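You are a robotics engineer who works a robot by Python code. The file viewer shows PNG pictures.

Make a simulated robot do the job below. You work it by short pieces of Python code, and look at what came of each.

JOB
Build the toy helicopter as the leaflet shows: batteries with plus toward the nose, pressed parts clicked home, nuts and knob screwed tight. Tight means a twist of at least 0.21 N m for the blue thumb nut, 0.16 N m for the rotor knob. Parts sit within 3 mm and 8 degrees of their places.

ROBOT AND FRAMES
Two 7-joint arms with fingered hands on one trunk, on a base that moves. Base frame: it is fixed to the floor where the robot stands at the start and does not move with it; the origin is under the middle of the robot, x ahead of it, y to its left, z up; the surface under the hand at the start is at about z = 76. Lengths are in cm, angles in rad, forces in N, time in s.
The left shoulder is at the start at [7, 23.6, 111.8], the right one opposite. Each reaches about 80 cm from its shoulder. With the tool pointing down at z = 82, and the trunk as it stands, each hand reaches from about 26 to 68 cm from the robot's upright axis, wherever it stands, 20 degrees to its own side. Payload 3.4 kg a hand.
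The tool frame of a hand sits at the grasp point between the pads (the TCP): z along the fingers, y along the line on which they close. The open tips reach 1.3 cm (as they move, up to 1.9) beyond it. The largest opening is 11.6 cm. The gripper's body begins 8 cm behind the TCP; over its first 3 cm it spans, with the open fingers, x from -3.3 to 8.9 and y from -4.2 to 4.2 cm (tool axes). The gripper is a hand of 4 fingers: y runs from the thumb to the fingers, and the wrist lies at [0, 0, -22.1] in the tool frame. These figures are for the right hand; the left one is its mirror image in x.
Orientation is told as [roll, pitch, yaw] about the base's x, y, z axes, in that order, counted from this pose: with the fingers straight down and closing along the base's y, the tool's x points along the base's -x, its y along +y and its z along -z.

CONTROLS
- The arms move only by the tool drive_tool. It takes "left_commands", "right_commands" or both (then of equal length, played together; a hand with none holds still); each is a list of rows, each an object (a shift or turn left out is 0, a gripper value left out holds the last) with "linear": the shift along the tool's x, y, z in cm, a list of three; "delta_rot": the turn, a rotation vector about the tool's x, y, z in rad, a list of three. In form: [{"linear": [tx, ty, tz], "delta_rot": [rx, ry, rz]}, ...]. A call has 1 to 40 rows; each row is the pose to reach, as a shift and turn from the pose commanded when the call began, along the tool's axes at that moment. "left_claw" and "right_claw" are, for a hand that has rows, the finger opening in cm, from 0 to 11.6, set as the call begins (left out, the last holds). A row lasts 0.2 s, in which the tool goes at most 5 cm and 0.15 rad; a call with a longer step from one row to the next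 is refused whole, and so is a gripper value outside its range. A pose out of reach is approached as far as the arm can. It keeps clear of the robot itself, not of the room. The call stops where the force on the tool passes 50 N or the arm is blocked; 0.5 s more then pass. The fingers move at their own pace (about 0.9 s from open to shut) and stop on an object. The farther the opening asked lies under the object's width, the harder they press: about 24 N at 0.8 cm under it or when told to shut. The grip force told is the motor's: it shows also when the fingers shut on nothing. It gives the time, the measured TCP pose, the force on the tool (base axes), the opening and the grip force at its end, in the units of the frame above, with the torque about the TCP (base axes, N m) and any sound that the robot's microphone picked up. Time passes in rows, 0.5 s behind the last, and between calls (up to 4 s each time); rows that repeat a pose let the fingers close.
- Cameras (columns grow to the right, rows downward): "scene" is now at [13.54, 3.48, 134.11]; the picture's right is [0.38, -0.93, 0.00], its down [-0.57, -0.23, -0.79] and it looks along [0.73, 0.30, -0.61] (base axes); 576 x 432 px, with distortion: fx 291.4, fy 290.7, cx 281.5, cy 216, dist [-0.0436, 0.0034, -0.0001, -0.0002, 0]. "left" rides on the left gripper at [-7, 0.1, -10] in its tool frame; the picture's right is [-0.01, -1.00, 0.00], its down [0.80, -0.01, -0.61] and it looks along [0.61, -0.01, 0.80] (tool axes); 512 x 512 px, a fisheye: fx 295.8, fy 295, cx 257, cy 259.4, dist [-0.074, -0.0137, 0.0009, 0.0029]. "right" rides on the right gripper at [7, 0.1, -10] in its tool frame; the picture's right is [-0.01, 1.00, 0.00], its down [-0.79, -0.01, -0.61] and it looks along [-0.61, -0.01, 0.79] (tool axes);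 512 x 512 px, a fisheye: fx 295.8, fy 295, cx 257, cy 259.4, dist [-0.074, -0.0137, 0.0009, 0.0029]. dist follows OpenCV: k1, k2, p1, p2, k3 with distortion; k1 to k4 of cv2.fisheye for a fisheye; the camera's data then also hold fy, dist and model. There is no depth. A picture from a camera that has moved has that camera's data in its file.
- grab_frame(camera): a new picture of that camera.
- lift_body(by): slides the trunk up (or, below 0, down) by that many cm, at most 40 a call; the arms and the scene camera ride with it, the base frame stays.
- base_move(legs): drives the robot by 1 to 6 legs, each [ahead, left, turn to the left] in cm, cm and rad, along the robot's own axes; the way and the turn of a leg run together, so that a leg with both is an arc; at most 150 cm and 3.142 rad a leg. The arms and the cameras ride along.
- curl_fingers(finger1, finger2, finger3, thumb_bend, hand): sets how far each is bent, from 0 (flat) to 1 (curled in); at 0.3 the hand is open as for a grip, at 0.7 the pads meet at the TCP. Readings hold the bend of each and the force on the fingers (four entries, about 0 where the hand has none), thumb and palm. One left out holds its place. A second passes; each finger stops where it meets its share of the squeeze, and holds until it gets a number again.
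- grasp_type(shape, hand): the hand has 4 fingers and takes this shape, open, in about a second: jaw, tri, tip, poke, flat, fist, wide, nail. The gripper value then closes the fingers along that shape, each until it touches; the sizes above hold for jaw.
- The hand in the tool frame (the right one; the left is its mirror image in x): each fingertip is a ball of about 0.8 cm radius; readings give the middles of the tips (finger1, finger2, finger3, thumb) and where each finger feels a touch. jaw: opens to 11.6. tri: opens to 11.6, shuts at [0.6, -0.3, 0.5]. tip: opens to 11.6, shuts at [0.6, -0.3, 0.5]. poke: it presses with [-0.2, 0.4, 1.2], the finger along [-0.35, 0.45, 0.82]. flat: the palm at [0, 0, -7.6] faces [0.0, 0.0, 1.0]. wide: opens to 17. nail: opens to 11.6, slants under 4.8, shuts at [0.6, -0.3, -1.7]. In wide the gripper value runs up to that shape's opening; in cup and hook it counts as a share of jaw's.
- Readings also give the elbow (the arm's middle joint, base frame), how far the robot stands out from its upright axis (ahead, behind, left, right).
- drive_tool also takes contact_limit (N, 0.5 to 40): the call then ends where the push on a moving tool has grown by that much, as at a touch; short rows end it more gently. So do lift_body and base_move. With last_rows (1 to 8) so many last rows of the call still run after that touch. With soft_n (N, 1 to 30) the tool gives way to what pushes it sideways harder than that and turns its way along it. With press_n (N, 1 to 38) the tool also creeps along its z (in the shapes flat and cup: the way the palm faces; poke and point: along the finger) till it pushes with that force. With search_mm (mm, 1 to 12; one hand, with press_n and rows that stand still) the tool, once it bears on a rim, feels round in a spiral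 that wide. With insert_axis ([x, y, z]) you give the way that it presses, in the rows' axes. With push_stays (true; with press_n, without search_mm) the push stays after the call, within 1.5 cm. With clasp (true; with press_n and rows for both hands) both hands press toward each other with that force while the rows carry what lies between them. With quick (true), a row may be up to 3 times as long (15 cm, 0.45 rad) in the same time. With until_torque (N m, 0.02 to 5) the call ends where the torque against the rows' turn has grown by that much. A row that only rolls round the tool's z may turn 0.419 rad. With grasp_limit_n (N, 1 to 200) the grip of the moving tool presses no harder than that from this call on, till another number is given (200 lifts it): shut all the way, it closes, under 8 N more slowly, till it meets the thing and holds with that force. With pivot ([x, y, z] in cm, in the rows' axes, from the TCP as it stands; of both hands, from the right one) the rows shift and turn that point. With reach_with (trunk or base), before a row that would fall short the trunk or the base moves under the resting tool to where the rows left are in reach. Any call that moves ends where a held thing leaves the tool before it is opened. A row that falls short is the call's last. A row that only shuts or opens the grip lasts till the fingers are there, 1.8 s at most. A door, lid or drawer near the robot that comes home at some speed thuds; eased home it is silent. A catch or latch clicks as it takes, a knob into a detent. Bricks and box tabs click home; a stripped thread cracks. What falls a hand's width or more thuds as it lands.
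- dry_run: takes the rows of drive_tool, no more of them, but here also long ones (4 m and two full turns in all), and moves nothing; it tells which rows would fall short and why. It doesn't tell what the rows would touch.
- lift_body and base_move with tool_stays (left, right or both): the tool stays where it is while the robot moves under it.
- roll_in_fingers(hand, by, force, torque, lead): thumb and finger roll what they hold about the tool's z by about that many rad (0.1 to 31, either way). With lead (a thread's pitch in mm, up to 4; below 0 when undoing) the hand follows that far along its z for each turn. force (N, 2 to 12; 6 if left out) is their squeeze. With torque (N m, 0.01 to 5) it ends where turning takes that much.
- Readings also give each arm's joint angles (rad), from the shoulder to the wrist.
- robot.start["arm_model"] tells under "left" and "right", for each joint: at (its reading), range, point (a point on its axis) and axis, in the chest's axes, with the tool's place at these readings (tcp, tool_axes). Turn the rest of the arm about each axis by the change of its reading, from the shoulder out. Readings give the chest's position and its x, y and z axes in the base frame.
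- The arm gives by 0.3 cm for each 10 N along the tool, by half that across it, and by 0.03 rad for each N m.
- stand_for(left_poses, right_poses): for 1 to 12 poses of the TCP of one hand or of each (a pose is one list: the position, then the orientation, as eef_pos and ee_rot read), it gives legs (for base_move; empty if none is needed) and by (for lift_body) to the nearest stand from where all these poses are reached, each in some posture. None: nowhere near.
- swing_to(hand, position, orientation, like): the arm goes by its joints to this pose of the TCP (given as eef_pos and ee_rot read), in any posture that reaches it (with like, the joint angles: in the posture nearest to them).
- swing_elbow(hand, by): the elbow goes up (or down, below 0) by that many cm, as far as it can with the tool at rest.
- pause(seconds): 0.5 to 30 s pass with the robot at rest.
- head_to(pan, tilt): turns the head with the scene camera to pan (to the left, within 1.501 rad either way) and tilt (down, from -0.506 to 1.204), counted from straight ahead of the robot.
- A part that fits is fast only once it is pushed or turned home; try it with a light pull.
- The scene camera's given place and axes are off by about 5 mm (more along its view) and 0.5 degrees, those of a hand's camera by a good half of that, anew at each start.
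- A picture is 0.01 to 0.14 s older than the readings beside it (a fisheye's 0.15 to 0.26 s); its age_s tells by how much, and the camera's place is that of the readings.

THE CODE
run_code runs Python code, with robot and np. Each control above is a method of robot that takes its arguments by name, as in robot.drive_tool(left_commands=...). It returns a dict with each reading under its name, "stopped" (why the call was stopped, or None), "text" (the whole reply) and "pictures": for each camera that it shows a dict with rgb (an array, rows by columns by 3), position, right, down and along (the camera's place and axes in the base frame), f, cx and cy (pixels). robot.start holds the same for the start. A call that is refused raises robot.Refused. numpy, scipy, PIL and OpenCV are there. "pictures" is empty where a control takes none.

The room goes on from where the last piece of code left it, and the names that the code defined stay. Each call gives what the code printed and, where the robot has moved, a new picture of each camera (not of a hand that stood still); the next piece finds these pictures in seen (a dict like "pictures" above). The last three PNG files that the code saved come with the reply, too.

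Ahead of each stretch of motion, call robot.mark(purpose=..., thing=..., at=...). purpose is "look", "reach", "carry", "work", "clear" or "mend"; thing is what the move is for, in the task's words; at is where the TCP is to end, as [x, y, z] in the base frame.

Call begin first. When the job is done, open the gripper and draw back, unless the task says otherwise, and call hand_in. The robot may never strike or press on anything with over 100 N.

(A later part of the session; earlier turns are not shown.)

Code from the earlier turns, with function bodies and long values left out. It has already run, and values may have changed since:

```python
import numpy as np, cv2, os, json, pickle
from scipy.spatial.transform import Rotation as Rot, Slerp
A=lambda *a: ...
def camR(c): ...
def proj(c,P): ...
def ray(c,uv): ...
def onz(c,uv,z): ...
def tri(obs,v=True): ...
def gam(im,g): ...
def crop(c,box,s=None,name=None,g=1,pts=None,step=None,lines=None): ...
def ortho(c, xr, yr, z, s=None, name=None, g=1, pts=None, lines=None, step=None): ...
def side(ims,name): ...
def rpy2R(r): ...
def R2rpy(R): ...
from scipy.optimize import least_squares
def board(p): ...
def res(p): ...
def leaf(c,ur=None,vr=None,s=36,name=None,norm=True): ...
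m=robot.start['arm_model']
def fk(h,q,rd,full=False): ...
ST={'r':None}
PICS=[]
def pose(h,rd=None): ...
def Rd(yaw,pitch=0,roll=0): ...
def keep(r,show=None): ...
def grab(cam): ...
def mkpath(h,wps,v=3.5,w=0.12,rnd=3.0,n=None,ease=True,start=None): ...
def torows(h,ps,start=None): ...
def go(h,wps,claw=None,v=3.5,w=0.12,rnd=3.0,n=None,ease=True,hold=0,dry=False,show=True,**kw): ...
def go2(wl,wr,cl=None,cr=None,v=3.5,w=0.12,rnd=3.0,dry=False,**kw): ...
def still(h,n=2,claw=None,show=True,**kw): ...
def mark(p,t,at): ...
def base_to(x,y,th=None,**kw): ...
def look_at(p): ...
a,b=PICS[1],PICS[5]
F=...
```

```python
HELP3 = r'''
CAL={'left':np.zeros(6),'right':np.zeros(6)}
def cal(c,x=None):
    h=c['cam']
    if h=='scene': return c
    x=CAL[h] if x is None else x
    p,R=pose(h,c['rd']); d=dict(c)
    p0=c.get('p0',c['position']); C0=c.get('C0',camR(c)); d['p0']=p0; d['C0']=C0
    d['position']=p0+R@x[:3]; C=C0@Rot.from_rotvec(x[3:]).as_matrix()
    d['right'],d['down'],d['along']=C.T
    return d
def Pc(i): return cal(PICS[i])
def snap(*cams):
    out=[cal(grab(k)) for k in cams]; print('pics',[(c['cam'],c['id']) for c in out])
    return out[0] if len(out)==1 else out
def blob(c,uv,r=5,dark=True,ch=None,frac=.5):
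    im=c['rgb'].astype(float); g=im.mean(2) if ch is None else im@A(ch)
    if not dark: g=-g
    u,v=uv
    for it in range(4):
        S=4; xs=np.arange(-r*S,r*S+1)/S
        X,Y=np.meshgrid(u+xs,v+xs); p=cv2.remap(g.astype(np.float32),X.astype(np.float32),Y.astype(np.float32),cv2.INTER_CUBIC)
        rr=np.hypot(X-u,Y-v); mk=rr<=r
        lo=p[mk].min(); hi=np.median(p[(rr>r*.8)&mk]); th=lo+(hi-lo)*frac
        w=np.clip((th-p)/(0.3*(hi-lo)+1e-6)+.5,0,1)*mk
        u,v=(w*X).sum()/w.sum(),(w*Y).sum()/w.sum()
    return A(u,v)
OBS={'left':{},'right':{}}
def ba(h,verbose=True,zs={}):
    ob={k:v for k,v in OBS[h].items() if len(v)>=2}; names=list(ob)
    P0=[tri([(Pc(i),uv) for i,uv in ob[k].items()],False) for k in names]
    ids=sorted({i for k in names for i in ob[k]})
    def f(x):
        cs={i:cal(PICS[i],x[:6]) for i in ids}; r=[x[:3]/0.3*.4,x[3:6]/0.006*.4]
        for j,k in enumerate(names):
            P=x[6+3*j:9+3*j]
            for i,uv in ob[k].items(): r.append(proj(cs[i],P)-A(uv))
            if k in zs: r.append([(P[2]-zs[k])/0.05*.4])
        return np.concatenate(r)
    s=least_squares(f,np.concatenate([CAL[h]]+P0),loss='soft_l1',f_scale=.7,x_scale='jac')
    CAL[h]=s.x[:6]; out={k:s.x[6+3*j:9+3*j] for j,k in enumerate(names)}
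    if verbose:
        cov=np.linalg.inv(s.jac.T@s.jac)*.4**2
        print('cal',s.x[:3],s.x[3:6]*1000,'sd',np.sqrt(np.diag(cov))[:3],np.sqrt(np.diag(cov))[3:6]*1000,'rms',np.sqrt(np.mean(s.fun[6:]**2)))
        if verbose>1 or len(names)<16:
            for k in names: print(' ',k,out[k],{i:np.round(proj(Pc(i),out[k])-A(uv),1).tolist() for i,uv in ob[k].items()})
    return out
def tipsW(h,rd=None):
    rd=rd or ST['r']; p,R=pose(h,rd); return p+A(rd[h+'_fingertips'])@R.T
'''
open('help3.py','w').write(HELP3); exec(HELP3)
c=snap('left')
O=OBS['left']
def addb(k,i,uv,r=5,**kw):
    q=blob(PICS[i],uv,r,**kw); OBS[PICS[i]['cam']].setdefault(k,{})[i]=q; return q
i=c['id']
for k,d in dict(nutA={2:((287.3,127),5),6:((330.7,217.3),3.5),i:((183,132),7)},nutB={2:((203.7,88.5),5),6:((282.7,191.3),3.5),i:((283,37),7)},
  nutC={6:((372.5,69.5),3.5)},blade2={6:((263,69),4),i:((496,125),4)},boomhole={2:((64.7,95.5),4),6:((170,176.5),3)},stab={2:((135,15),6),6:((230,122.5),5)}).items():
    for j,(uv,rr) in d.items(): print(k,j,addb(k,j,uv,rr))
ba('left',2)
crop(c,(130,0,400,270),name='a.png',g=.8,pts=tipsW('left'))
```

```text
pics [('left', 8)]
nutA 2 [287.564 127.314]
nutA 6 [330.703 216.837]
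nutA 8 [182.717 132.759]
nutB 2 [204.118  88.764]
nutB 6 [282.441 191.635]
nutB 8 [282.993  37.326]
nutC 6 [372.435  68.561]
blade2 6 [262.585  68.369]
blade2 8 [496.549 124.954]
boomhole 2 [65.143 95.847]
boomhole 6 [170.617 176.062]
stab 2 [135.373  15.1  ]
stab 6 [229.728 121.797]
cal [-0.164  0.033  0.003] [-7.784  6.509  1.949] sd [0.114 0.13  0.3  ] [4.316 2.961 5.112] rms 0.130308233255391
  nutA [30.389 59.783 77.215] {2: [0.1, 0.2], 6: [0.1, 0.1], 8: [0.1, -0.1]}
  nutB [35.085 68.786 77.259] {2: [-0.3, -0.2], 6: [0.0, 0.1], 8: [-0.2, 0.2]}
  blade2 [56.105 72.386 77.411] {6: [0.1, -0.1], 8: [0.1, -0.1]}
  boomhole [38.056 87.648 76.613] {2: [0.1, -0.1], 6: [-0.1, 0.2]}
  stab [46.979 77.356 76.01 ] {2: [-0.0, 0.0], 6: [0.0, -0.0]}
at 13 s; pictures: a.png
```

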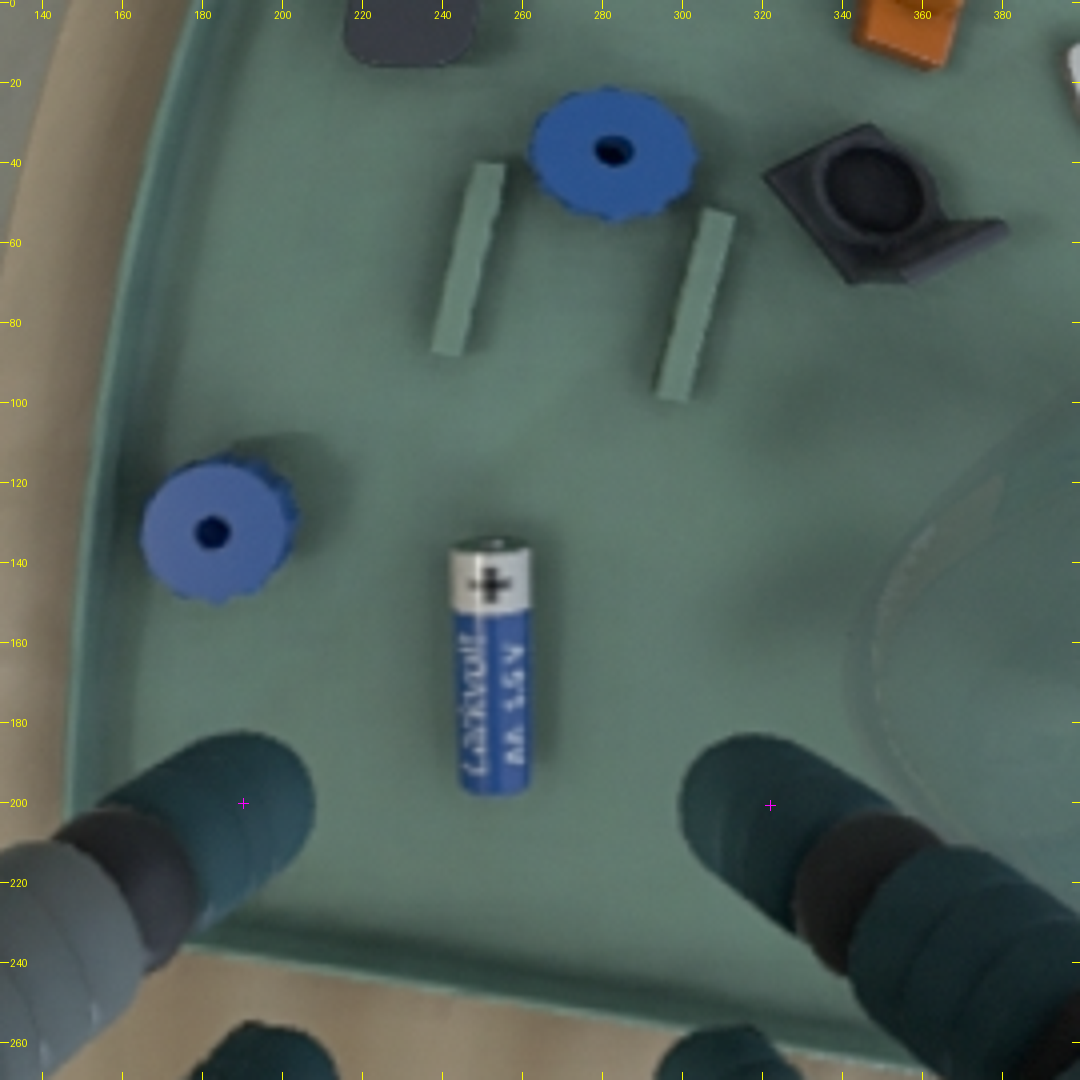

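```python
def edgefit(c,uv,r,angs,ch=(1/3,1/3,1/3),span=4,sign=0):
    g=(c['rgb'].astype(np.float32)@A(ch)).astype(np.float32); uv=A(uv)
    for it in range(3):
        pts=[]
        for a in np.radians(angs):
            d=A(np.cos(a),np.sin(a)); t=np.arange(r-span,r+span,.1)
            P=uv+t[:,None]*d
            p=np.mean([cv2.remap(g,(P[:,0]-k*d[1]).astype(np.float32)[None],(P[:,1]+k*d[0]).astype(np.float32)[None],cv2.INTER_CUBIC)[0] for k in(-.7,0,.7)],0)
            gr=np.gradient(cv2.GaussianBlur(p[None],(0,0),5)[0]); gr=np.abs(gr) if sign==0 else gr*sign
            pts.append(P[np.argmax(gr)])
        pts=A(pts); s=least_squares(lambda x:np.hypot(*(pts-x[:2]).T)-x[2],[*uv,r],loss='soft_l1',f_scale=.3); uv=s.x[:2]; r=s.x[2]
    return uv,r,np.std(s.fun)
c=Pc(8)
print(edgefit(c,(190,201),18.5,np.arange(-110,40,8)),edgefit(c,(317.5,201),18.5,np.arange(140,290,8)))
print(edgefit(c,(198,272),16,np.arange(-110,40,8)),edgefit(c,(310,272),16,np.arange(140,290,8)))
print(proj(c,tipsW('left')))
c=Pc(6); print(edgefit(c,(107,203),14,np.arange(-150,0,8)),edgefit(c,(403,205),14,np.arange(180,330,8)),proj(c,tipsW('left',c['rd'])))
c=Pc(2); print(edgefit(c,(106,203),14,np.arange(-150,0,8)),edgefit(c,(403,205),14,np.arange(180,330,8)),proj(c,tipsW('left',c['rd'])))
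print(tri([(Pc(8),(251.8,145.5)),(Pc(2),(287,83)),(Pc(6),(333.3,189.7))]))
ortho(Pc(8),(32,41),(54,63),76.8,name='a.png',g=.8)
```

```text
(array([190.187, 200.669]), np.float64(18.34601223347665), np.float64(0.10861412028834828)) (array([317.752, 201.451]), np.float64(18.665367182153183), np.float64(0.14281303071518817))
(array([197.601, 272.559]), np.float64(17.028903530158804), np.float64(0.5545516151086106)) (array([309.193, 272.995]), np.float64(16.648530901775338), np.float64(0.3072716410640974))
[[189.555 202.054]
 [199.99  273.334]
 [309.805 274.926]
 [320.575 202.284]]
(array([105.587, 206.777]), np.float64(17.998382992315783), np.float64(0.9888919990353944)) (array([403.776, 205.949]), np.float64(15.512946307214985), np.float64(0.18430220209656578)) [[103.534 206.878]
 [124.249 275.633]
 [383.834 277.518]
 [405.844 209.627]]
(array([105.339, 204.147]), np.float64(15.500669350052332), np.float64(0.42621990307320107)) (array([403.781, 205.632]), np.float64(15.553331943778026), np.float64(0.21661013310330565)) [[103.055 208.624]
 [123.938 277.329]
 [383.727 279.092]
 [405.877 211.292]]
tri [35.581 59.912 76.761] res [[0.6, -0.3], [0.7, 0.6], [0.0, 0.1]]
[35.581 59.912 76.761]
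at 13 s; pictures: a.png
```

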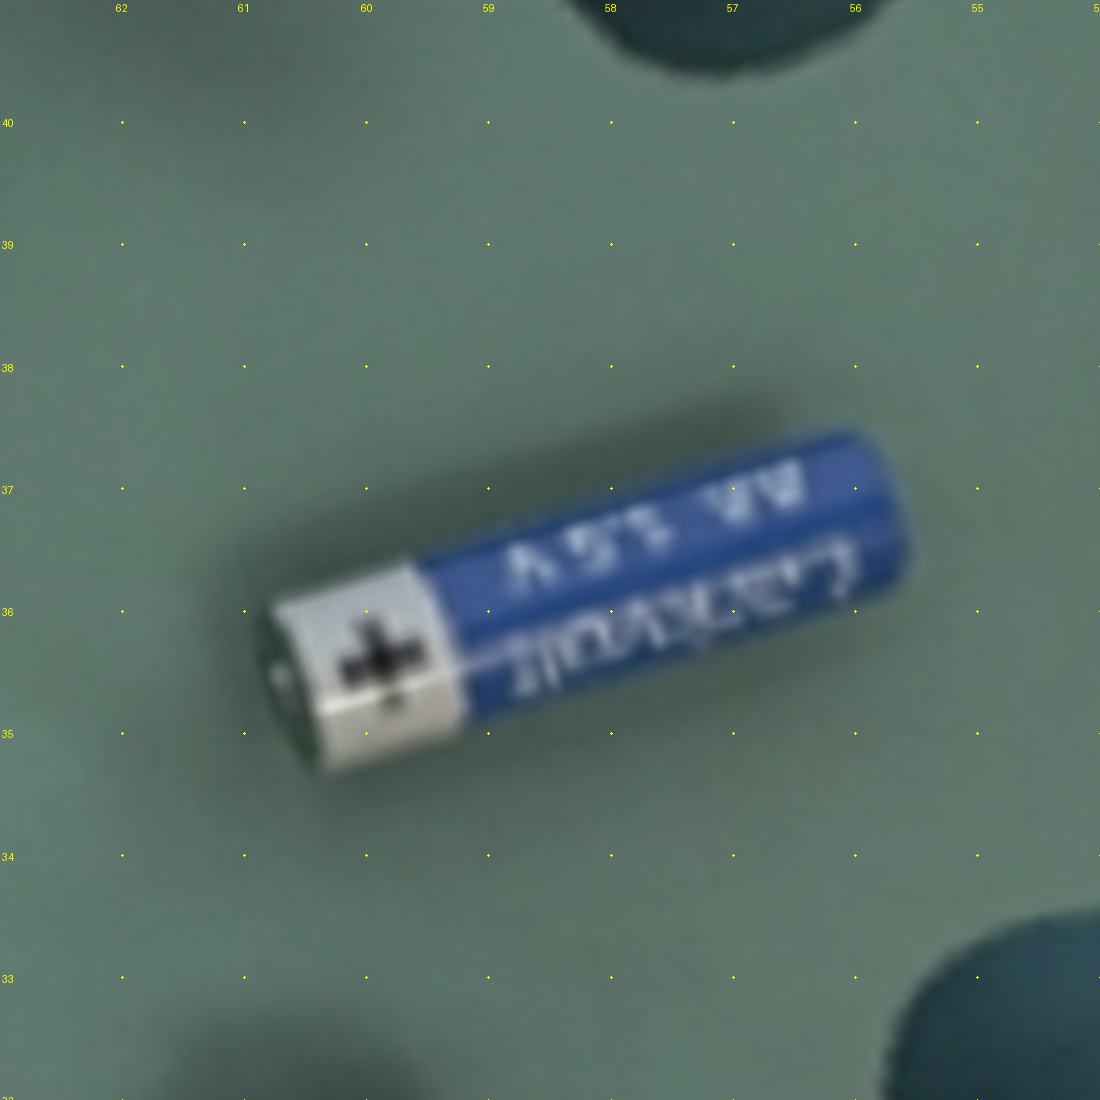

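```python
def tcp_for(P,R,loc): return A(P)-R@A(loc)
R=Rd(1.848)
go('left',[(tcp_for((36.1,58.18,79.6),R,(-1.9,0,0.5)),R)],claw=2.4,v=3)
c=snap('left'); print(tipsW('left'),ST['r']['left_bend'])
crop(c,(130,90,400,360),name='a.png',g=.8,pts=tipsW('left'))
```

```text
t 14.4 stopped: None | base [18.11, 10.01, -0.001] chest z 124.8 | pics []
  left [36.68, 56.23, 79.99] [0.001, -0.004, 1.851] F [0.2, -0.6, 0.6] T [0.01, 0.0, -0.01] w 2.36 gf 0.0 ff [0.0, 0.0, 0.0, 0.0, 0.0, 0.0] tip
    tips [[-1.89, 1.95, 0.42], [1.85, 1.94, 0.35], [1.9, -1.96, 0.51], [-1.94, -2.0, 0.54]] q [0.374, 1.852, -1.503, 2.1, -2.046, 0.497, 0.831] elb [23.81, 60.81, 129.68]
  > left joints allow a turn about the tool's z of: [4.887, -2.269]
pics [('left', 9)]
[[34.283 57.508 79.58 ]
 [35.327 53.917 79.635]
 [39.088 54.948 79.47 ]
 [38.064 58.649 79.456]] [0.62, 0.62, 0.62, 0.62]
at 14 s; pictures: scene, left, a.png
```

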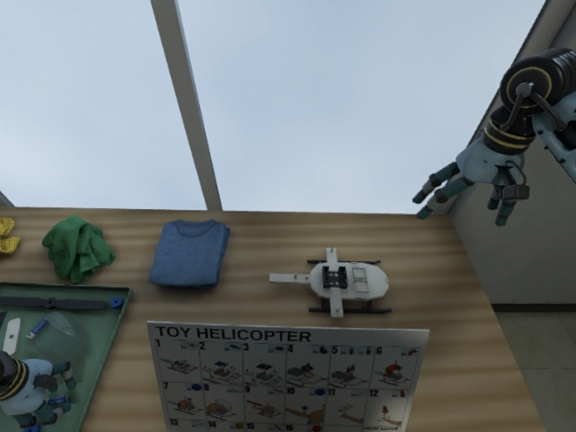

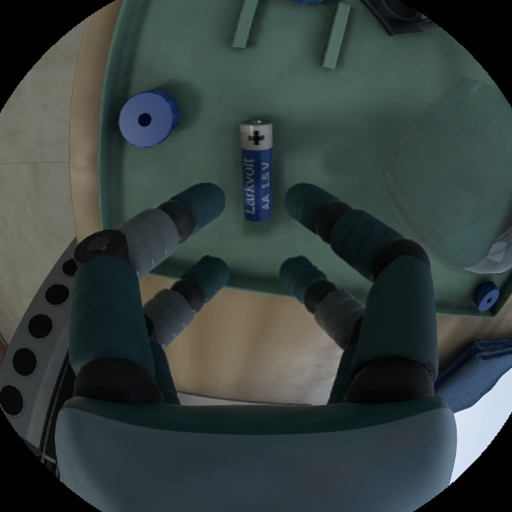

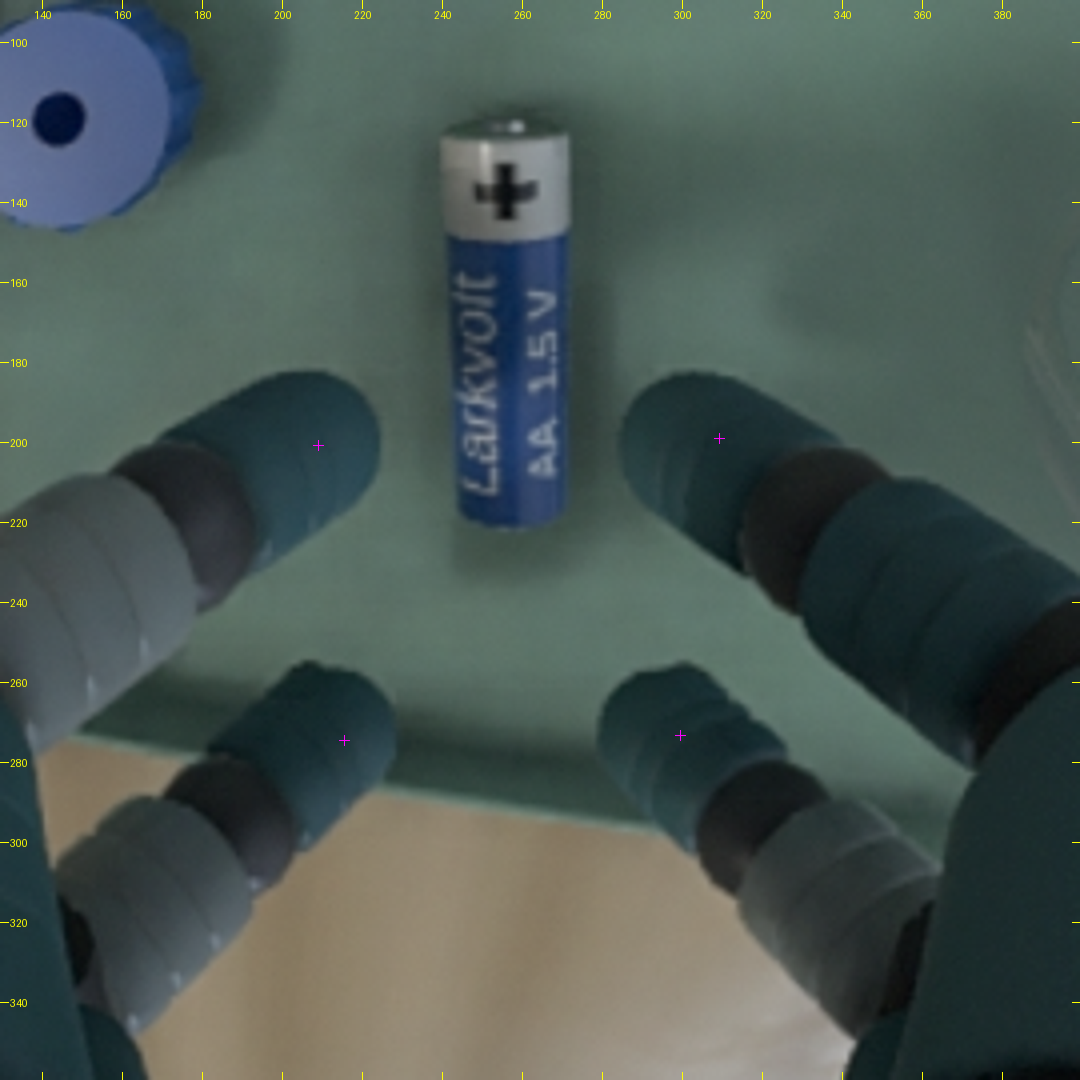

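```python
addb('nutA',9,(144,119),11); ba('left',1)
c=Pc(9)
e1=onz(c,(255.7,123.7),76.8); e2=onz(c,(257,218.7),76.8); print(e1,e2,(e1+e2)/2)
go('left',[(tcp_for((36.12,58.15,76.5),R,(-1.9,0,0.5)),R)],v=0.5,ease=False,contact_limit=2,grasp_limit_n=14)
print(tipsW('left'))
```

```text
cal [-0.277 -0.006  0.005] [-12.433   6.454  -1.87 ] sd [0.073 0.125 0.3  ] [2.818 2.93  4.34 ] rms 0.12366371779896765
  nutA [30.427 59.843 77.523] {2: [-0.0, 0.1], 6: [0.1, 0.2], 8: [-0.1, 0.1], 9: [0.2, -0.1]}
  nutB [35.049 68.783 77.427] {2: [-0.2, -0.3], 6: [0.1, 0.0], 8: [-0.2, 0.1]}
  blade2 [56.014 72.45  77.407] {6: [0.2, -0.1], 8: [0.1, -0.1]}
  boomhole [37.935 87.645 76.734] {2: [0.0, -0.1], 6: [-0.1, 0.1]}
  stab [46.871 77.394 76.069] {2: [-0.0, 0.0], 6: [0.0, -0.0]}
[35.314 60.533 76.8  ] [36.811 55.774 76.8  ] [36.062 58.154 76.8  ]
t 16.3 stopped: stopped in row 6 (left hand): the force on the tool changed by as much as was asked; the commanded pose now lies on the row's line, as far along as the tool got | base [18.11, 10.01, -0.001] chest z 124.79 | pics []
  left [36.65, 56.27, 77.8] [0.0, 0.006, 1.85] F [-0.2, 0.2, 0.3] T [0.03, 0.02, -0.01] w 2.44 gf 0.1 ff [0.1, 0.1, 0.0, 0.1, 0.2, 0.1] tip
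    tips [[-1.89, 1.95, 0.42], [1.85, 1.94, 0.35], [1.9, -1.96, 0.51], [-1.96, -1.98, 0.39]] q [0.361, 1.778, -1.518, 2.03, -2.073, 0.471, 0.848] elb [24.57, 61.2, 127.58]
  > left joints allow a turn about the tool's z of: [4.887, -2.269]
  > stopped in row 6 (left hand): the force on the tool changed by as much as was asked; the commanded pose now lies on the row's line, as far along as the tool got
[[34.255 57.547 77.369]
 [35.296 53.955 77.461]
 [39.059 54.981 77.301]
 [38.014 58.697 77.398]]
at 16 s; pictures: scene, left
```

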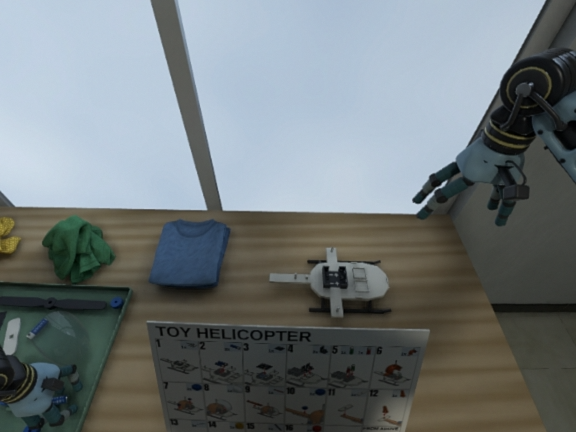

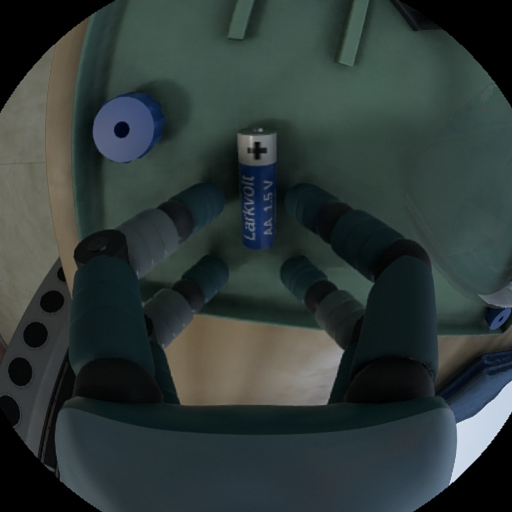

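```python
c=snap('left'); addb('nutA',10,(122,130),12); ba('left',1); c=Pc(10)
addb('plus',8,(251.8,145.5),7); addb('plus',9,(256,137.3),10); addb('plus',10,(257.5,150.5),12)
o=ba('left',1); c=Pc(10)
crop(c,(170,100,350,300),name='a.png',g=.7,pts=tipsW('left'))
for z in (76.8,77.0,77.2): print(z,onz(c,(237.7,135),z)-onz(c,(276.7,135),z))
```

```text
pics [('left', 10)]
cal [-0.232 -0.01   0.074] [-11.109   6.258  -1.579] sd [0.067 0.122 0.303] [2.385 2.806 4.385] rms 0.26453463936333477
  nutA [30.462 59.88  77.612] {2: [-0.2, 0.1], 6: [0.2, 0.6], 8: [-0.1, 0.0], 9: [-0.3, -0.6], 10: [0.6, 0.5]}
  nutB [35.058 68.777 77.325] {2: [-0.2, -0.4], 6: [0.2, 0.0], 8: [-0.2, -0.0]}
  blade2 [56.031 72.435 77.335] {6: [0.2, -0.1], 8: [0.1, -0.2]}
  boomhole [37.946 87.654 76.64 ] {2: [0.1, -0.1], 6: [-0.1, 0.1]}
  stab [46.884 77.396 75.986] {2: [-0.0, 0.0], 6: [0.0, -0.0]}
cal [-0.224  0.083  0.053] [-11.713   8.263   1.176] sd [0.055 0.09  0.301] [1.952 2.121 3.473] rms 0.5318507535445263
  nutA [30.453 59.888 77.736] {2: [-0.2, 0.1], 6: [0.0, 0.6], 8: [-0.2, 0.1], 9: [-0.3, -0.6], 10: [0.6, 0.6]}
  nutB [35.04  68.746 77.413] {2: [-0.1, -0.4], 6: [0.2, 0.0], 8: [-0.2, -0.1]}
  blade2 [55.997 72.383 77.451] {6: [0.2, -0.1], 8: [0.1, -0.2]}
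  boomhole [37.938 87.604 76.635] {2: [0.0, -0.1], 6: [-0.1, 0.1]}
  stab [46.856 77.347 76.011] {2: [-0.0, 0.0], 6: [0.0, -0.0]}
  plus [35.568 59.895 76.953] {8: [-0.0, 0.1], 9: [2.6, 0.1], 10: [-0.9, -0.1]}
76.8 [-1.392 -0.417  0.   ]
77.0 [-1.366 -0.41   0.   ]
77.2 [-1.34  -0.402  0.   ]
at 16 s; pictures: a.png
```

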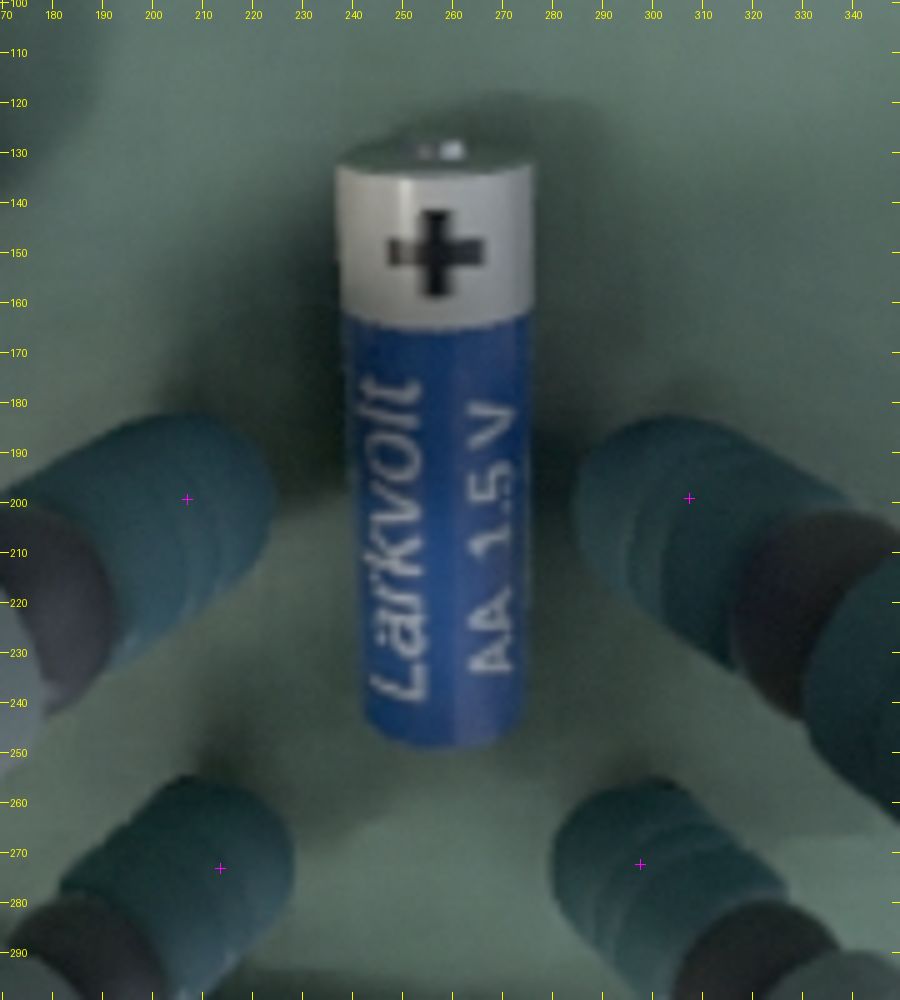

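```python
del OBS['left']['plus']; ba('left',0)
p,Rn=pose('left')
go('left',[(p+A(-0.02,0,-0.6),R)],n=3,ease=False,contact_limit=4,hold=2)
print(tipsW('left'))
```

```text
t 17.4 stopped: stopped in row 3 (left hand): the force on the tool changed by as much as was asked; the commanded pose now lies on the row's line, as far along as the tool got | base [18.11, 10.01, -0.001] chest z 124.79 | pics []
  left [36.68, 56.23, 77.83] [-0.001, 0.004, 1.847] F [-0.9, 0.0, 0.5] T [0.01, -0.02, 0.0] w 2.45 gf 0.1 ff [0.1, 0.0, 0.0, 0.0, 0.2, 0.0] tip
    tips [[-1.89, 1.95, 0.42], [1.85, 1.94, 0.35], [1.9, -1.96, 0.51], [-1.92, -2.04, 0.47]] q [0.36, 1.78, -1.52, 2.032, -2.08, 0.469, 0.853] elb [24.53, 61.32, 127.68]
  > left joints allow a turn about the tool's z of: [4.887, -2.269]
  > stopped in row 3 (left hand): the force on the tool changed by as much as was asked; the commanded pose now lies on the row's line, as far along as the tool got
[[34.289 57.515 77.4  ]
 [35.319 53.92  77.485]
 [39.085 54.935 77.33 ]
 [38.12  58.632 77.354]]
at 17 s; pictures: scene
```

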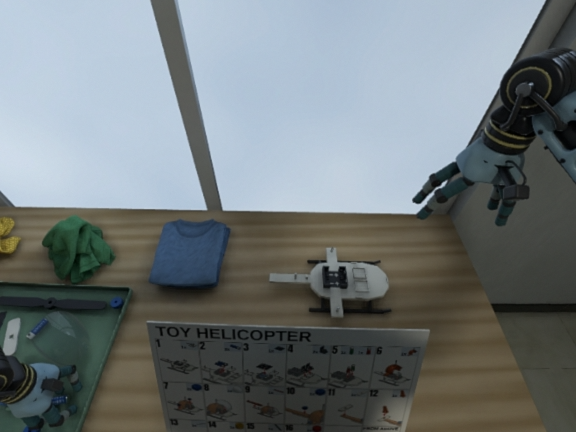

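```python
keep(robot.curl_fingers(hand='left',finger1=0.72,thumb_bend=0.72,finger2=0.52,finger3=0.52),'left')
print(ST['r']['left_bend'])
c=snap('left')
crop(c,(130,100,380,320),name='a.png',g=.7,pts=tipsW('left'))
```

```text
t 18.6 stopped: None | base [18.11, 10.01, -0.001] chest z 124.8 | pics []
  left [36.72, 56.24, 77.93] [0.002, 0.001, 1.848] F [1.7, 0.4, 4.3] T [0.05, 0.11, -0.08] w 0.93 gf 11.0 ff [14.1, 0.1, 0.1, 0.1, 8.3, 0.0] fingers
    tips [[-1.94, 1.86, 0.62], [1.91, 3.37, 0.5], [1.93, -3.38, 0.45], [-1.9, -0.47, 0.41]] q [0.36, 1.782, -1.518, 2.035, -2.082, 0.475, 0.855] elb [24.53, 61.32, 127.68]
  > left_mean force: [0.65, 0.32, 1.78]
  > left_touch: [[-1.91, 1.58, 1.0], -, -, [-1.74, -0.05, 0.64]]
  > right_mean force: [0.01, 0.15, -0.16]
[0.62, 0.52, 0.52, 0.71]
pics [('left', 11)]
at 19 s; pictures: scene, left, a.png
```

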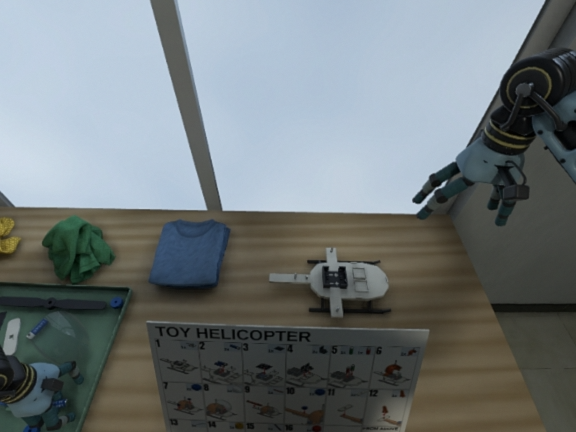

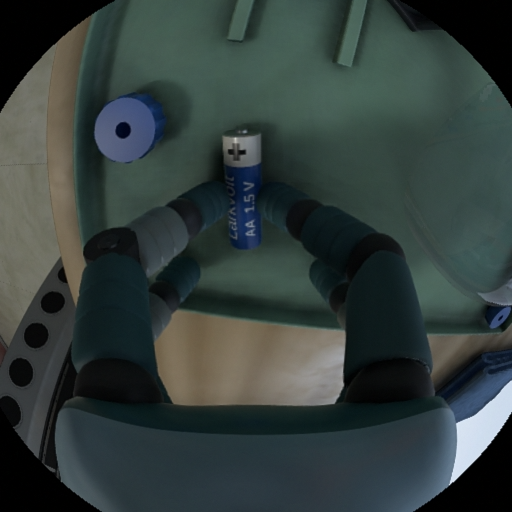

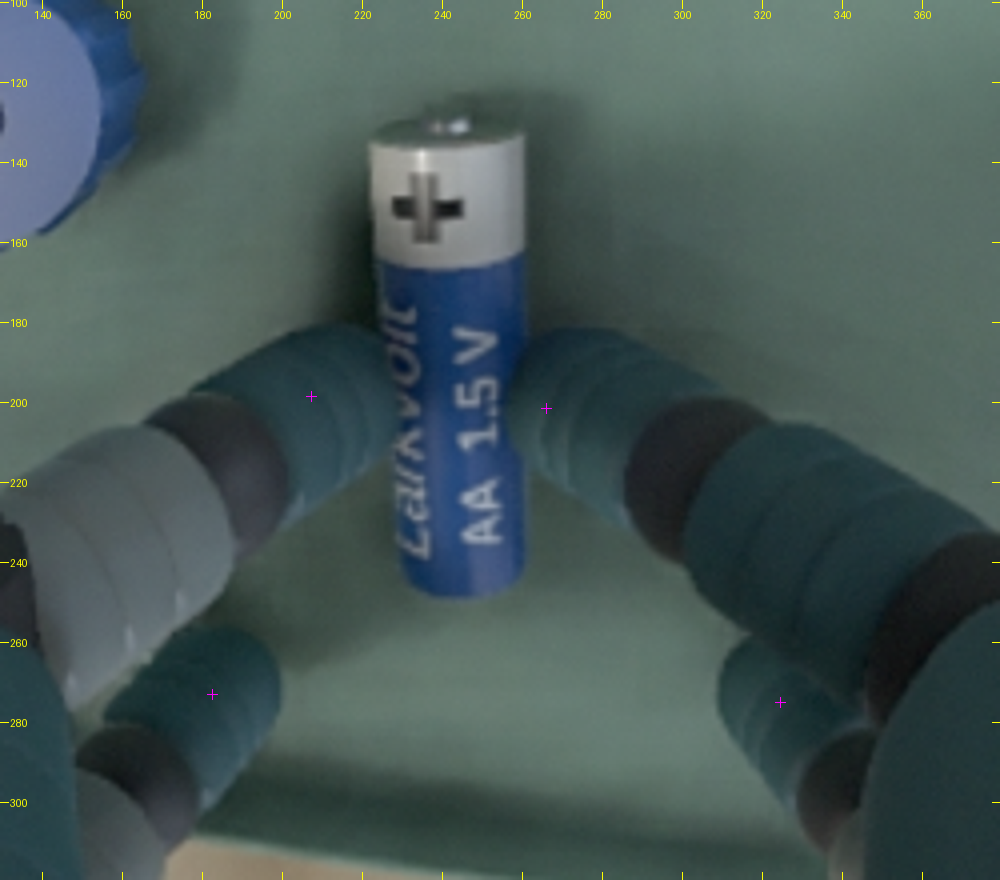

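```python
mark('carry','first battery',[70,3,82])
p,Rn=pose('left')
go('left',[(p+A(0,0,3),R)],n=5)
c=snap('left')
crop(c,(130,100,380,320),name='a.png',g=.7,pts=tipsW('left'))
```

```text
t 20.2 stopped: None | base [18.11, 10.01, -0.001] chest z 124.8 | pics []
  left [36.57, 56.18, 80.78] [0.002, 0.004, 1.848] F [-0.2, 0.5, -0.3] T [0.02, 0.03, 0.02] w 1.04 gf 3.8 ff [3.9, 0.1, 0.1, 0.0, 3.8, 0.0] fingers
    tips [[-1.85, 1.64, 0.64], [1.91, 3.37, 0.5], [1.93, -3.38, 0.45], [-1.92, -0.85, 0.46]] q [0.363, 1.881, -1.487, 2.119, -2.007, 0.49, 0.796] elb [23.58, 60.23, 130.1]
  > left_touch: [[-1.95, 1.02, 0.76], -, -, [-1.79, -0.26, 0.62]]
  > left joints allow a turn about the tool's z of: [4.887, -2.269]
pics [('left', 12)]
at 20 s; pictures: scene, left, a.png
```

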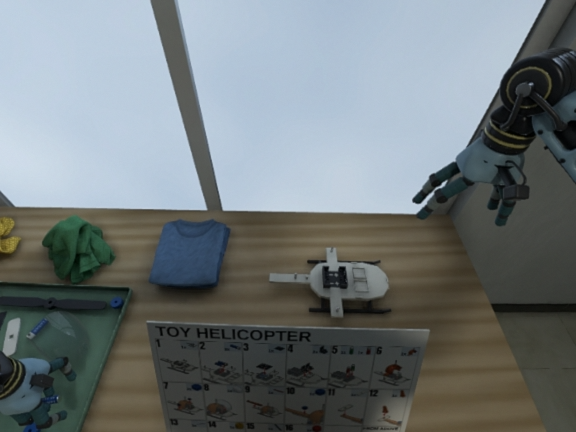

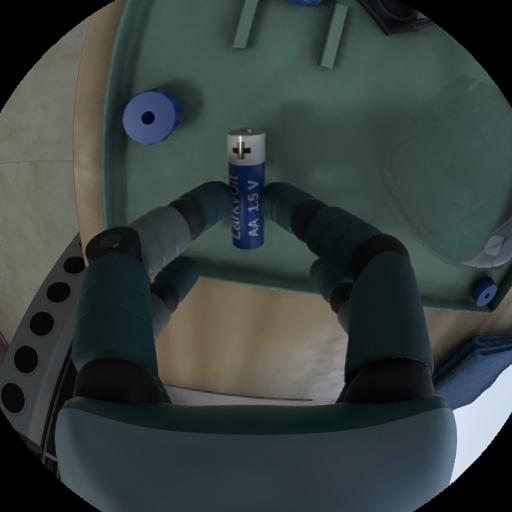

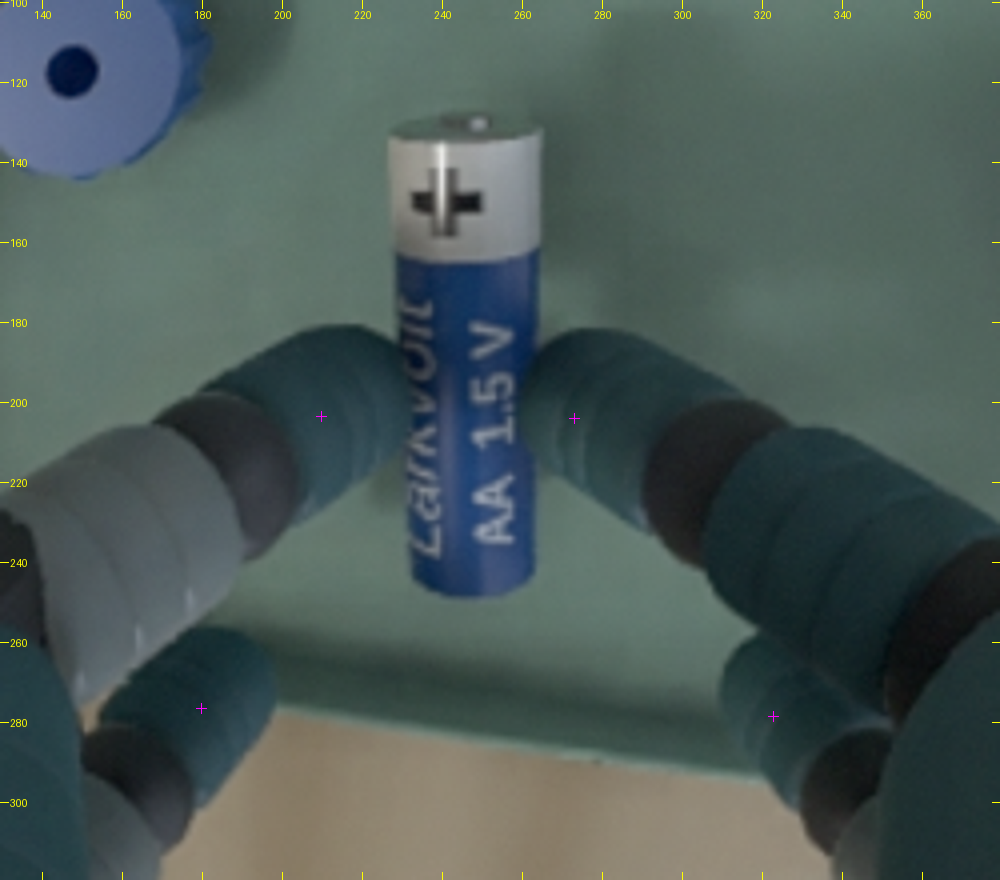

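```python
g=robot.grab_frame(camera='left'); print(g.keys(), g['text'][:500])
for c in PICS:
    if c['cam']=='left':
        p,Rr=pose('left',c['rd']); print(c['id'],Rr.T@(c['position']-p),Rot.from_matrix(Rr.T@camR(c)).as_rotvec(),c['position'],c['age_s'])
print(g['pictures']['left']['position'])
r=robot.dry_run(left_commands=[dict(linear=[0,0,0],delta_rot=[0,0,0])]); print(r.keys(), r['text'])
```

```text
dict_keys(['stopped', 'text', 'taken', 'pictures']) taken
2 [-7.02   0.017 -9.857] [-0.508  0.513 -1.521] [ 36.78  63.41 109.09] 0.246
6 [-6.98   0.008 -9.908] [-0.511  0.513 -1.52 ] [ 55.61  73.56 121.99] 0.216
7 [ -6.83   -0.063 -10.034] [-0.509  0.511 -1.521] [ 55.34  73.39 122.16] 0.215
8 [-6.851  0.068 -9.773] [-0.509  0.517 -1.516] [34.17 65.36 97.95] 0.244
9 [-6.831  0.178 -9.893] [-0.508  0.514 -1.517] [34.64 62.71 89.91] 0.242
10 [-6.744  0.036 -9.961] [-0.508  0.511 -1.519] [34.74 62.8  87.72] 0.23
11 [-6.894  0.021 -9.957] [-0.51   0.517 -1.516] [34.83 62.88 87.88] 0.238
12 [-6.927 -0.091 -9.788] [-0.509  0.515 -1.517] [34.77 62.91 90.54] 0.236
[34.77 62.91 90.54]
dict_keys(['stopped', 'text', 'every row is in reach', 'left fingertips at the last pose, as now bent (base frame)', 'pictures']) every row is in reach
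left fingertips at the last pose, as now bent (base frame): [[34.5, 57.6, 80.1], [33.8, 53.4, 80.2], [40.4, 55.3, 80.3], [36.9, 58.2, 80.3]]
at 20 s; pictures: scene
```

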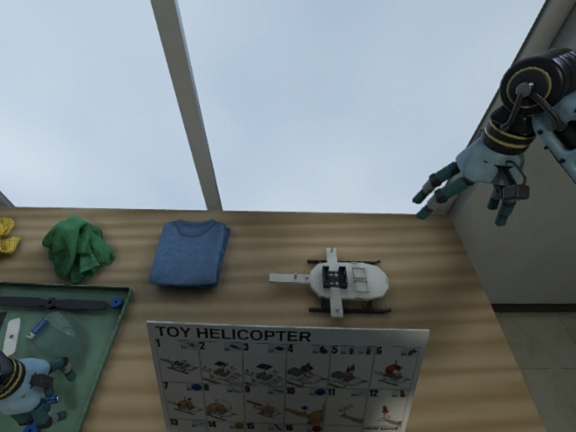

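```python
HELP4 = r'''
MOUNT={}
def mount(h):
    T=[];Q=[]
    for c in PICS:
        if c['cam']==h:
            p,Rr=A(c['rd'][h+'_eef_pos']),rpy2R(c['rd'][h+'_ee_rot']); T.append(Rr.T@(c['position']-p)); Q.append(Rr.T@camR(c))
    MOUNT[h]=(np.mean(T,0),Rot.from_matrix(A(Q)).mean().as_matrix()); return MOUNT[h]
def cpose(c):
    t,Q=MOUNT[c['cam']]; C=c.get('C0',camR(c)); p=c.get('p0',c['position'])
    R=Rot.from_matrix(C@Q.T).as_matrix(); return p-R@t,R
def pose(h,rd=None):
    if rd is not None: return A(rd[h+'_eef_pos']),rpy2R(rd[h+'_ee_rot'])
    c=ST.get(h)
    if c is None or c['rd'].get('time_s')!=ST['r'].get('time_s'): c=grab(h)
    return cpose(c)
def cal(c,x=None):
    h=c['cam']
    if h=='scene': return c
    x=CAL[h] if x is None else x
    p,R=cpose(c); d=dict(c)
    p0=c.get('p0',c['position']); C0=c.get('C0',camR(c)); d['p0']=p0; d['C0']=C0
    d['position']=p0+R@x[:3]; C=C0@Rot.from_rotvec(x[3:]).as_matrix()
    d['right'],d['down'],d['along']=C.T
    return d
def intool(c):
    c=cal(c); p,R=cpose(c); d=dict(c); d['position']=R.T@(c['position']-p); d['right'],d['down'],d['along']=(R.T@camR(c)).T; return d
def snap(*cams):
    out=[]
    for k in cams:
        c=ST.get(k)
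        if c is None or c['rd'].get('time_s')!=ST['r'].get('time_s'): c=grab(k)
        out.append(cal(c))
        if k!='scene': p,R=cpose(c); print('pic',k,c['id'],'pose',p,R2rpy(R))
        else: print('pic scene',c['id'])
    return out[0] if len(out)==1 else out
def tipsW(h,c=None):
    p,R=pose(h) if c is None else cpose(c); rd=ST['r'] if c is None else c['rd']
    return p+A(rd[h+'_fingertips'])@R.T
'''
open('help4.py','w').write(HELP4); exec(HELP4)
print(mount('left'),mount('right'))
base_to(21,-3)
R2=Rd(-1.5)
go('left',[((58,44,95),Rd(0.9)),((68,22,95),Rd(-0.5)),((70.3,3.5,89),R2)],dry=True,w=0.14,rnd=6)
```

```text
(array([-6.885,  0.022, -9.896]), array([[-0.009,  0.795,  0.607],
       [-1.   , -0.007, -0.006],
       [-0.   , -0.607,  0.795]])) (array([ 6.975,  0.142, -9.911]), array([[-0.011, -0.795, -0.606],
       [ 1.   , -0.009, -0.006],
       [-0.   , -0.606,  0.795]]))
t 21.6 stopped: None | base [21.03, -2.54, -0.008] chest z 124.8 | pics []
  left [39.44, 43.69, 80.64] [-0.001, 0.007, 1.845] F [0.4, 0.4, -0.4] T [-0.04, -0.03, 0.01] w 1.04 gf 3.8 ff [3.8, 0.0, 0.0, 0.0, 4.0, 0.0] fingers
    tips [[-1.85, 1.64, 0.64], [1.91, 3.37, 0.5], [1.93, -3.38, 0.45], [-1.92, -1.0, 0.54]] q [0.363, 1.883, -1.487, 2.119, -2.007, 0.489, 0.798] elb [26.25, 47.96, 130.25]
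  right [71.72, -28.01, 109.02] [-0.004, 0.0, -0.004] F [0.5, 0.4, 0.2] T [-0.01, 0.04, -0.03] w 11.61 gf 0.0 ff [0.1, 0.0, 0.1, 0.1, 0.0, 0.1] jaw
    tips [[1.86, 6.54, 0.47], [-1.92, 6.6, 0.54], [-1.94, -6.53, 0.49], [2.01, -6.66, 0.44]] q [1.194, 0.764, -0.857, 1.614, -1.848, 2.012, 2.258] elb [48.18, -43.78, 118.89]
  > left_touch: [[-1.92, 0.96, 0.71], -, -, [-1.81, -0.41, 0.72]]
dry 26 left hand would fall short: row 24, 25, 26 (row 24: joint 5, 7 at its end (1 is at the shoulder); short by 0.6 cm and 0.855 rad; another posture of the arm reaches the last pose; with reach_with the robot looks for a place from which the rows are in reach)
left fingertips at the last pose, as now bent (base frame): [[72.2, 1.3, 88.4], [73.7, 5.2, 88.5], [66.9, 4.7, 88.5], [69.6, 1.1, 88.5]]
at 22 s; pictures: scene, right, left
```

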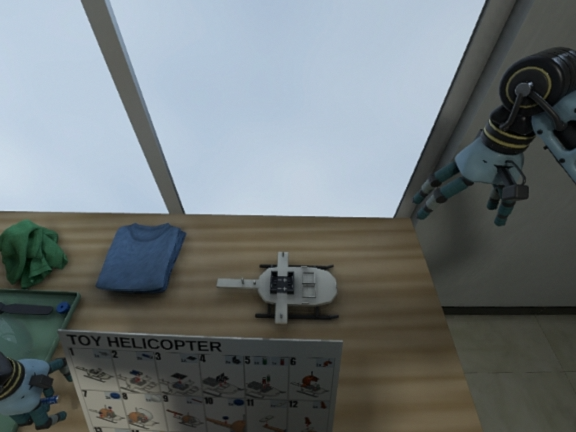

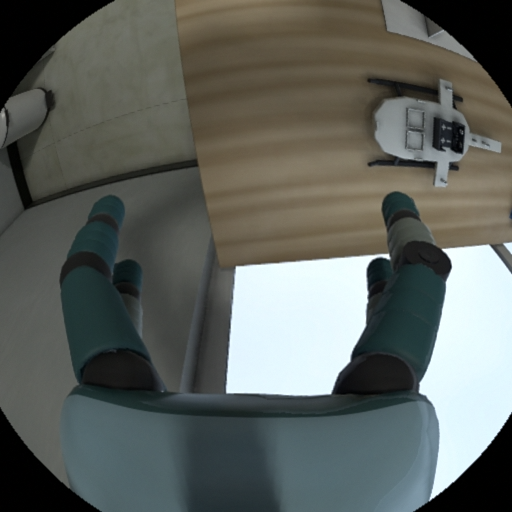

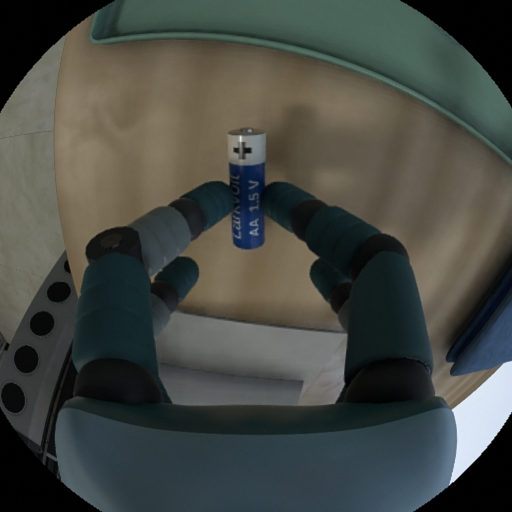

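```python
HELP5 = r'''
from scipy.optimize import least_squares
def ik(h,P,R,q0,rd=None,elb=None,we=0.0):
    rd=rd or ST['r']; rg=A(m[h]['range'])
    def f(q):
        p,Rr,pts=fk(h,q,rd,True)
        r=[p-A(P),20*Rot.from_matrix(R.T@Rr).as_rotvec(),0.02*(q-A(q0))]
        if elb is not None: r.append([we*(pts[3][2]-elb)])
        return np.concatenate(r)
    s=least_squares(f,np.clip(q0,rg[:,0]+1e-3,rg[:,1]-1e-3),bounds=(rg[:,0],rg[:,1]))
    p,Rr,pts=fk(h,s.x,rd,True)
    return s.x,np.linalg.norm(s.fun[:6]),pts
LTOP=(A(46.2,32.4,103),A(49.2,-9.5,103))
def clear_leaf(pts):
    # least distance of upper arm and forearm axes from the leaflet's top edge
    S=np.vstack([np.linspace(pts[1],pts[3],15),np.linspace(pts[3],pts[5],25)]); L=np.linspace(*LTOP,60)
    return np.linalg.norm(S[:,None]-L[None],axis=2).min()
def rd_at(x,y,th=0,z=None):
    rd=dict(ST['r']); rd['chest position']=[x+.5,y+.35,z or rd['chest position'][2]]
    rd['chest axes']=[[np.cos(th),np.sin(th),0],[-np.sin(th),np.cos(th),0],[0,0,1]]; return rd
'''
open('help5.py','w').write(HELP5); exec(HELP5)
for e in (112,116,120,124,127):
    q,err,pts=ik('left',(70.3,3.5,83),R2,[1.5,1.2,-1,1,-1.5,1.2,-2],elb=e,we=.3); print(e,q,round(err,2),pts[3],round(clear_leaf(pts),1))
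for wps in ([((58,44,97),Rd(1.5)),((68,22,97),Rd(0.3)),((70.3,3.5,89),R2)],[((50,44,102),Rd(1.2)),((66,22,100),Rd(0)),((70.3,3.5,92),R2)],
   [((58,44,97),Rd(2.5)),((68,22,97),Rd(3.6)),((70.3,3.5,89),R2)]):
    go('left',wps,dry=True,w=0.14,rnd=6)
```

```text
112 [ 1.066  0.309 -1.466  1.271 -2.018  1.384 -2.087] 0.0 [ 51.764  26.705 112.   ] 10.4
116 [ 1.26   0.302 -1.758  1.271 -1.786  1.225 -2.03 ] 0.0 [ 53.549  26.532 116.   ] 14.5
120 [ 1.443  0.241 -2.044  1.271 -1.545  1.056 -2.012] 0.0 [ 54.824  25.15  120.   ] 17.5
124 [ 1.615  0.119 -2.34   1.271 -1.242  0.87  -2.053] 0.0 [ 55.49   22.315 123.999] 19.1
127 [ 1.727 -0.014 -2.566  1.274 -0.941  0.728 -2.152] 0.04 [ 55.375  19.162 126.668] 19.7
dry 30 left hand would fall short: row 28, 29, 30 (row 28: joint 5, 7 at its end (1 is at the shoulder); short by 0.3 cm and 0.89 rad; another posture of the arm reaches the last pose; with reach_with the robot looks for a place from which the rows are in reach)
left fingertips at the last pose, as now bent (base frame): [[72.2, 1.3, 88.4], [73.7, 5.2, 88.5], [66.9, 4.7, 88.5], [69.6, 1.1, 88.5]]
dry 28 left hand would fall short: row 26, 27, 28 (row 26: joint 6, 7 at its end (1 is at the shoulder); short by 0.3 cm and 0.995 rad; another posture of the arm reaches the last pose; with reach_with the robot looks for a place from which the rows are in reach)
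left fingertips at the last pose, as now bent (base frame): [[72.2, 1.3, 91.4], [73.7, 5.2, 91.5], [66.9, 4.7, 91.5], [69.6, 1.1, 91.5]]
dry 25 left hand would fall short: row 19, 20, 21, 22, 23, 24, 25 (row 19: joint 6, 7 at its end (1 is at the shoulder); short by 2.4 cm and 0.14 rad; another posture of the arm reaches the last pose; with reach_with the robot looks for a place from which the rows are in reach)
left fingertips at the last pose, as now bent (base frame): [[72.2, 1.3, 88.4], [73.7, 5.2, 88.5], [66.9, 4.7, 88.5], [69.6, 1.1, 88.5]]
at 22 s; pictures: scene
```

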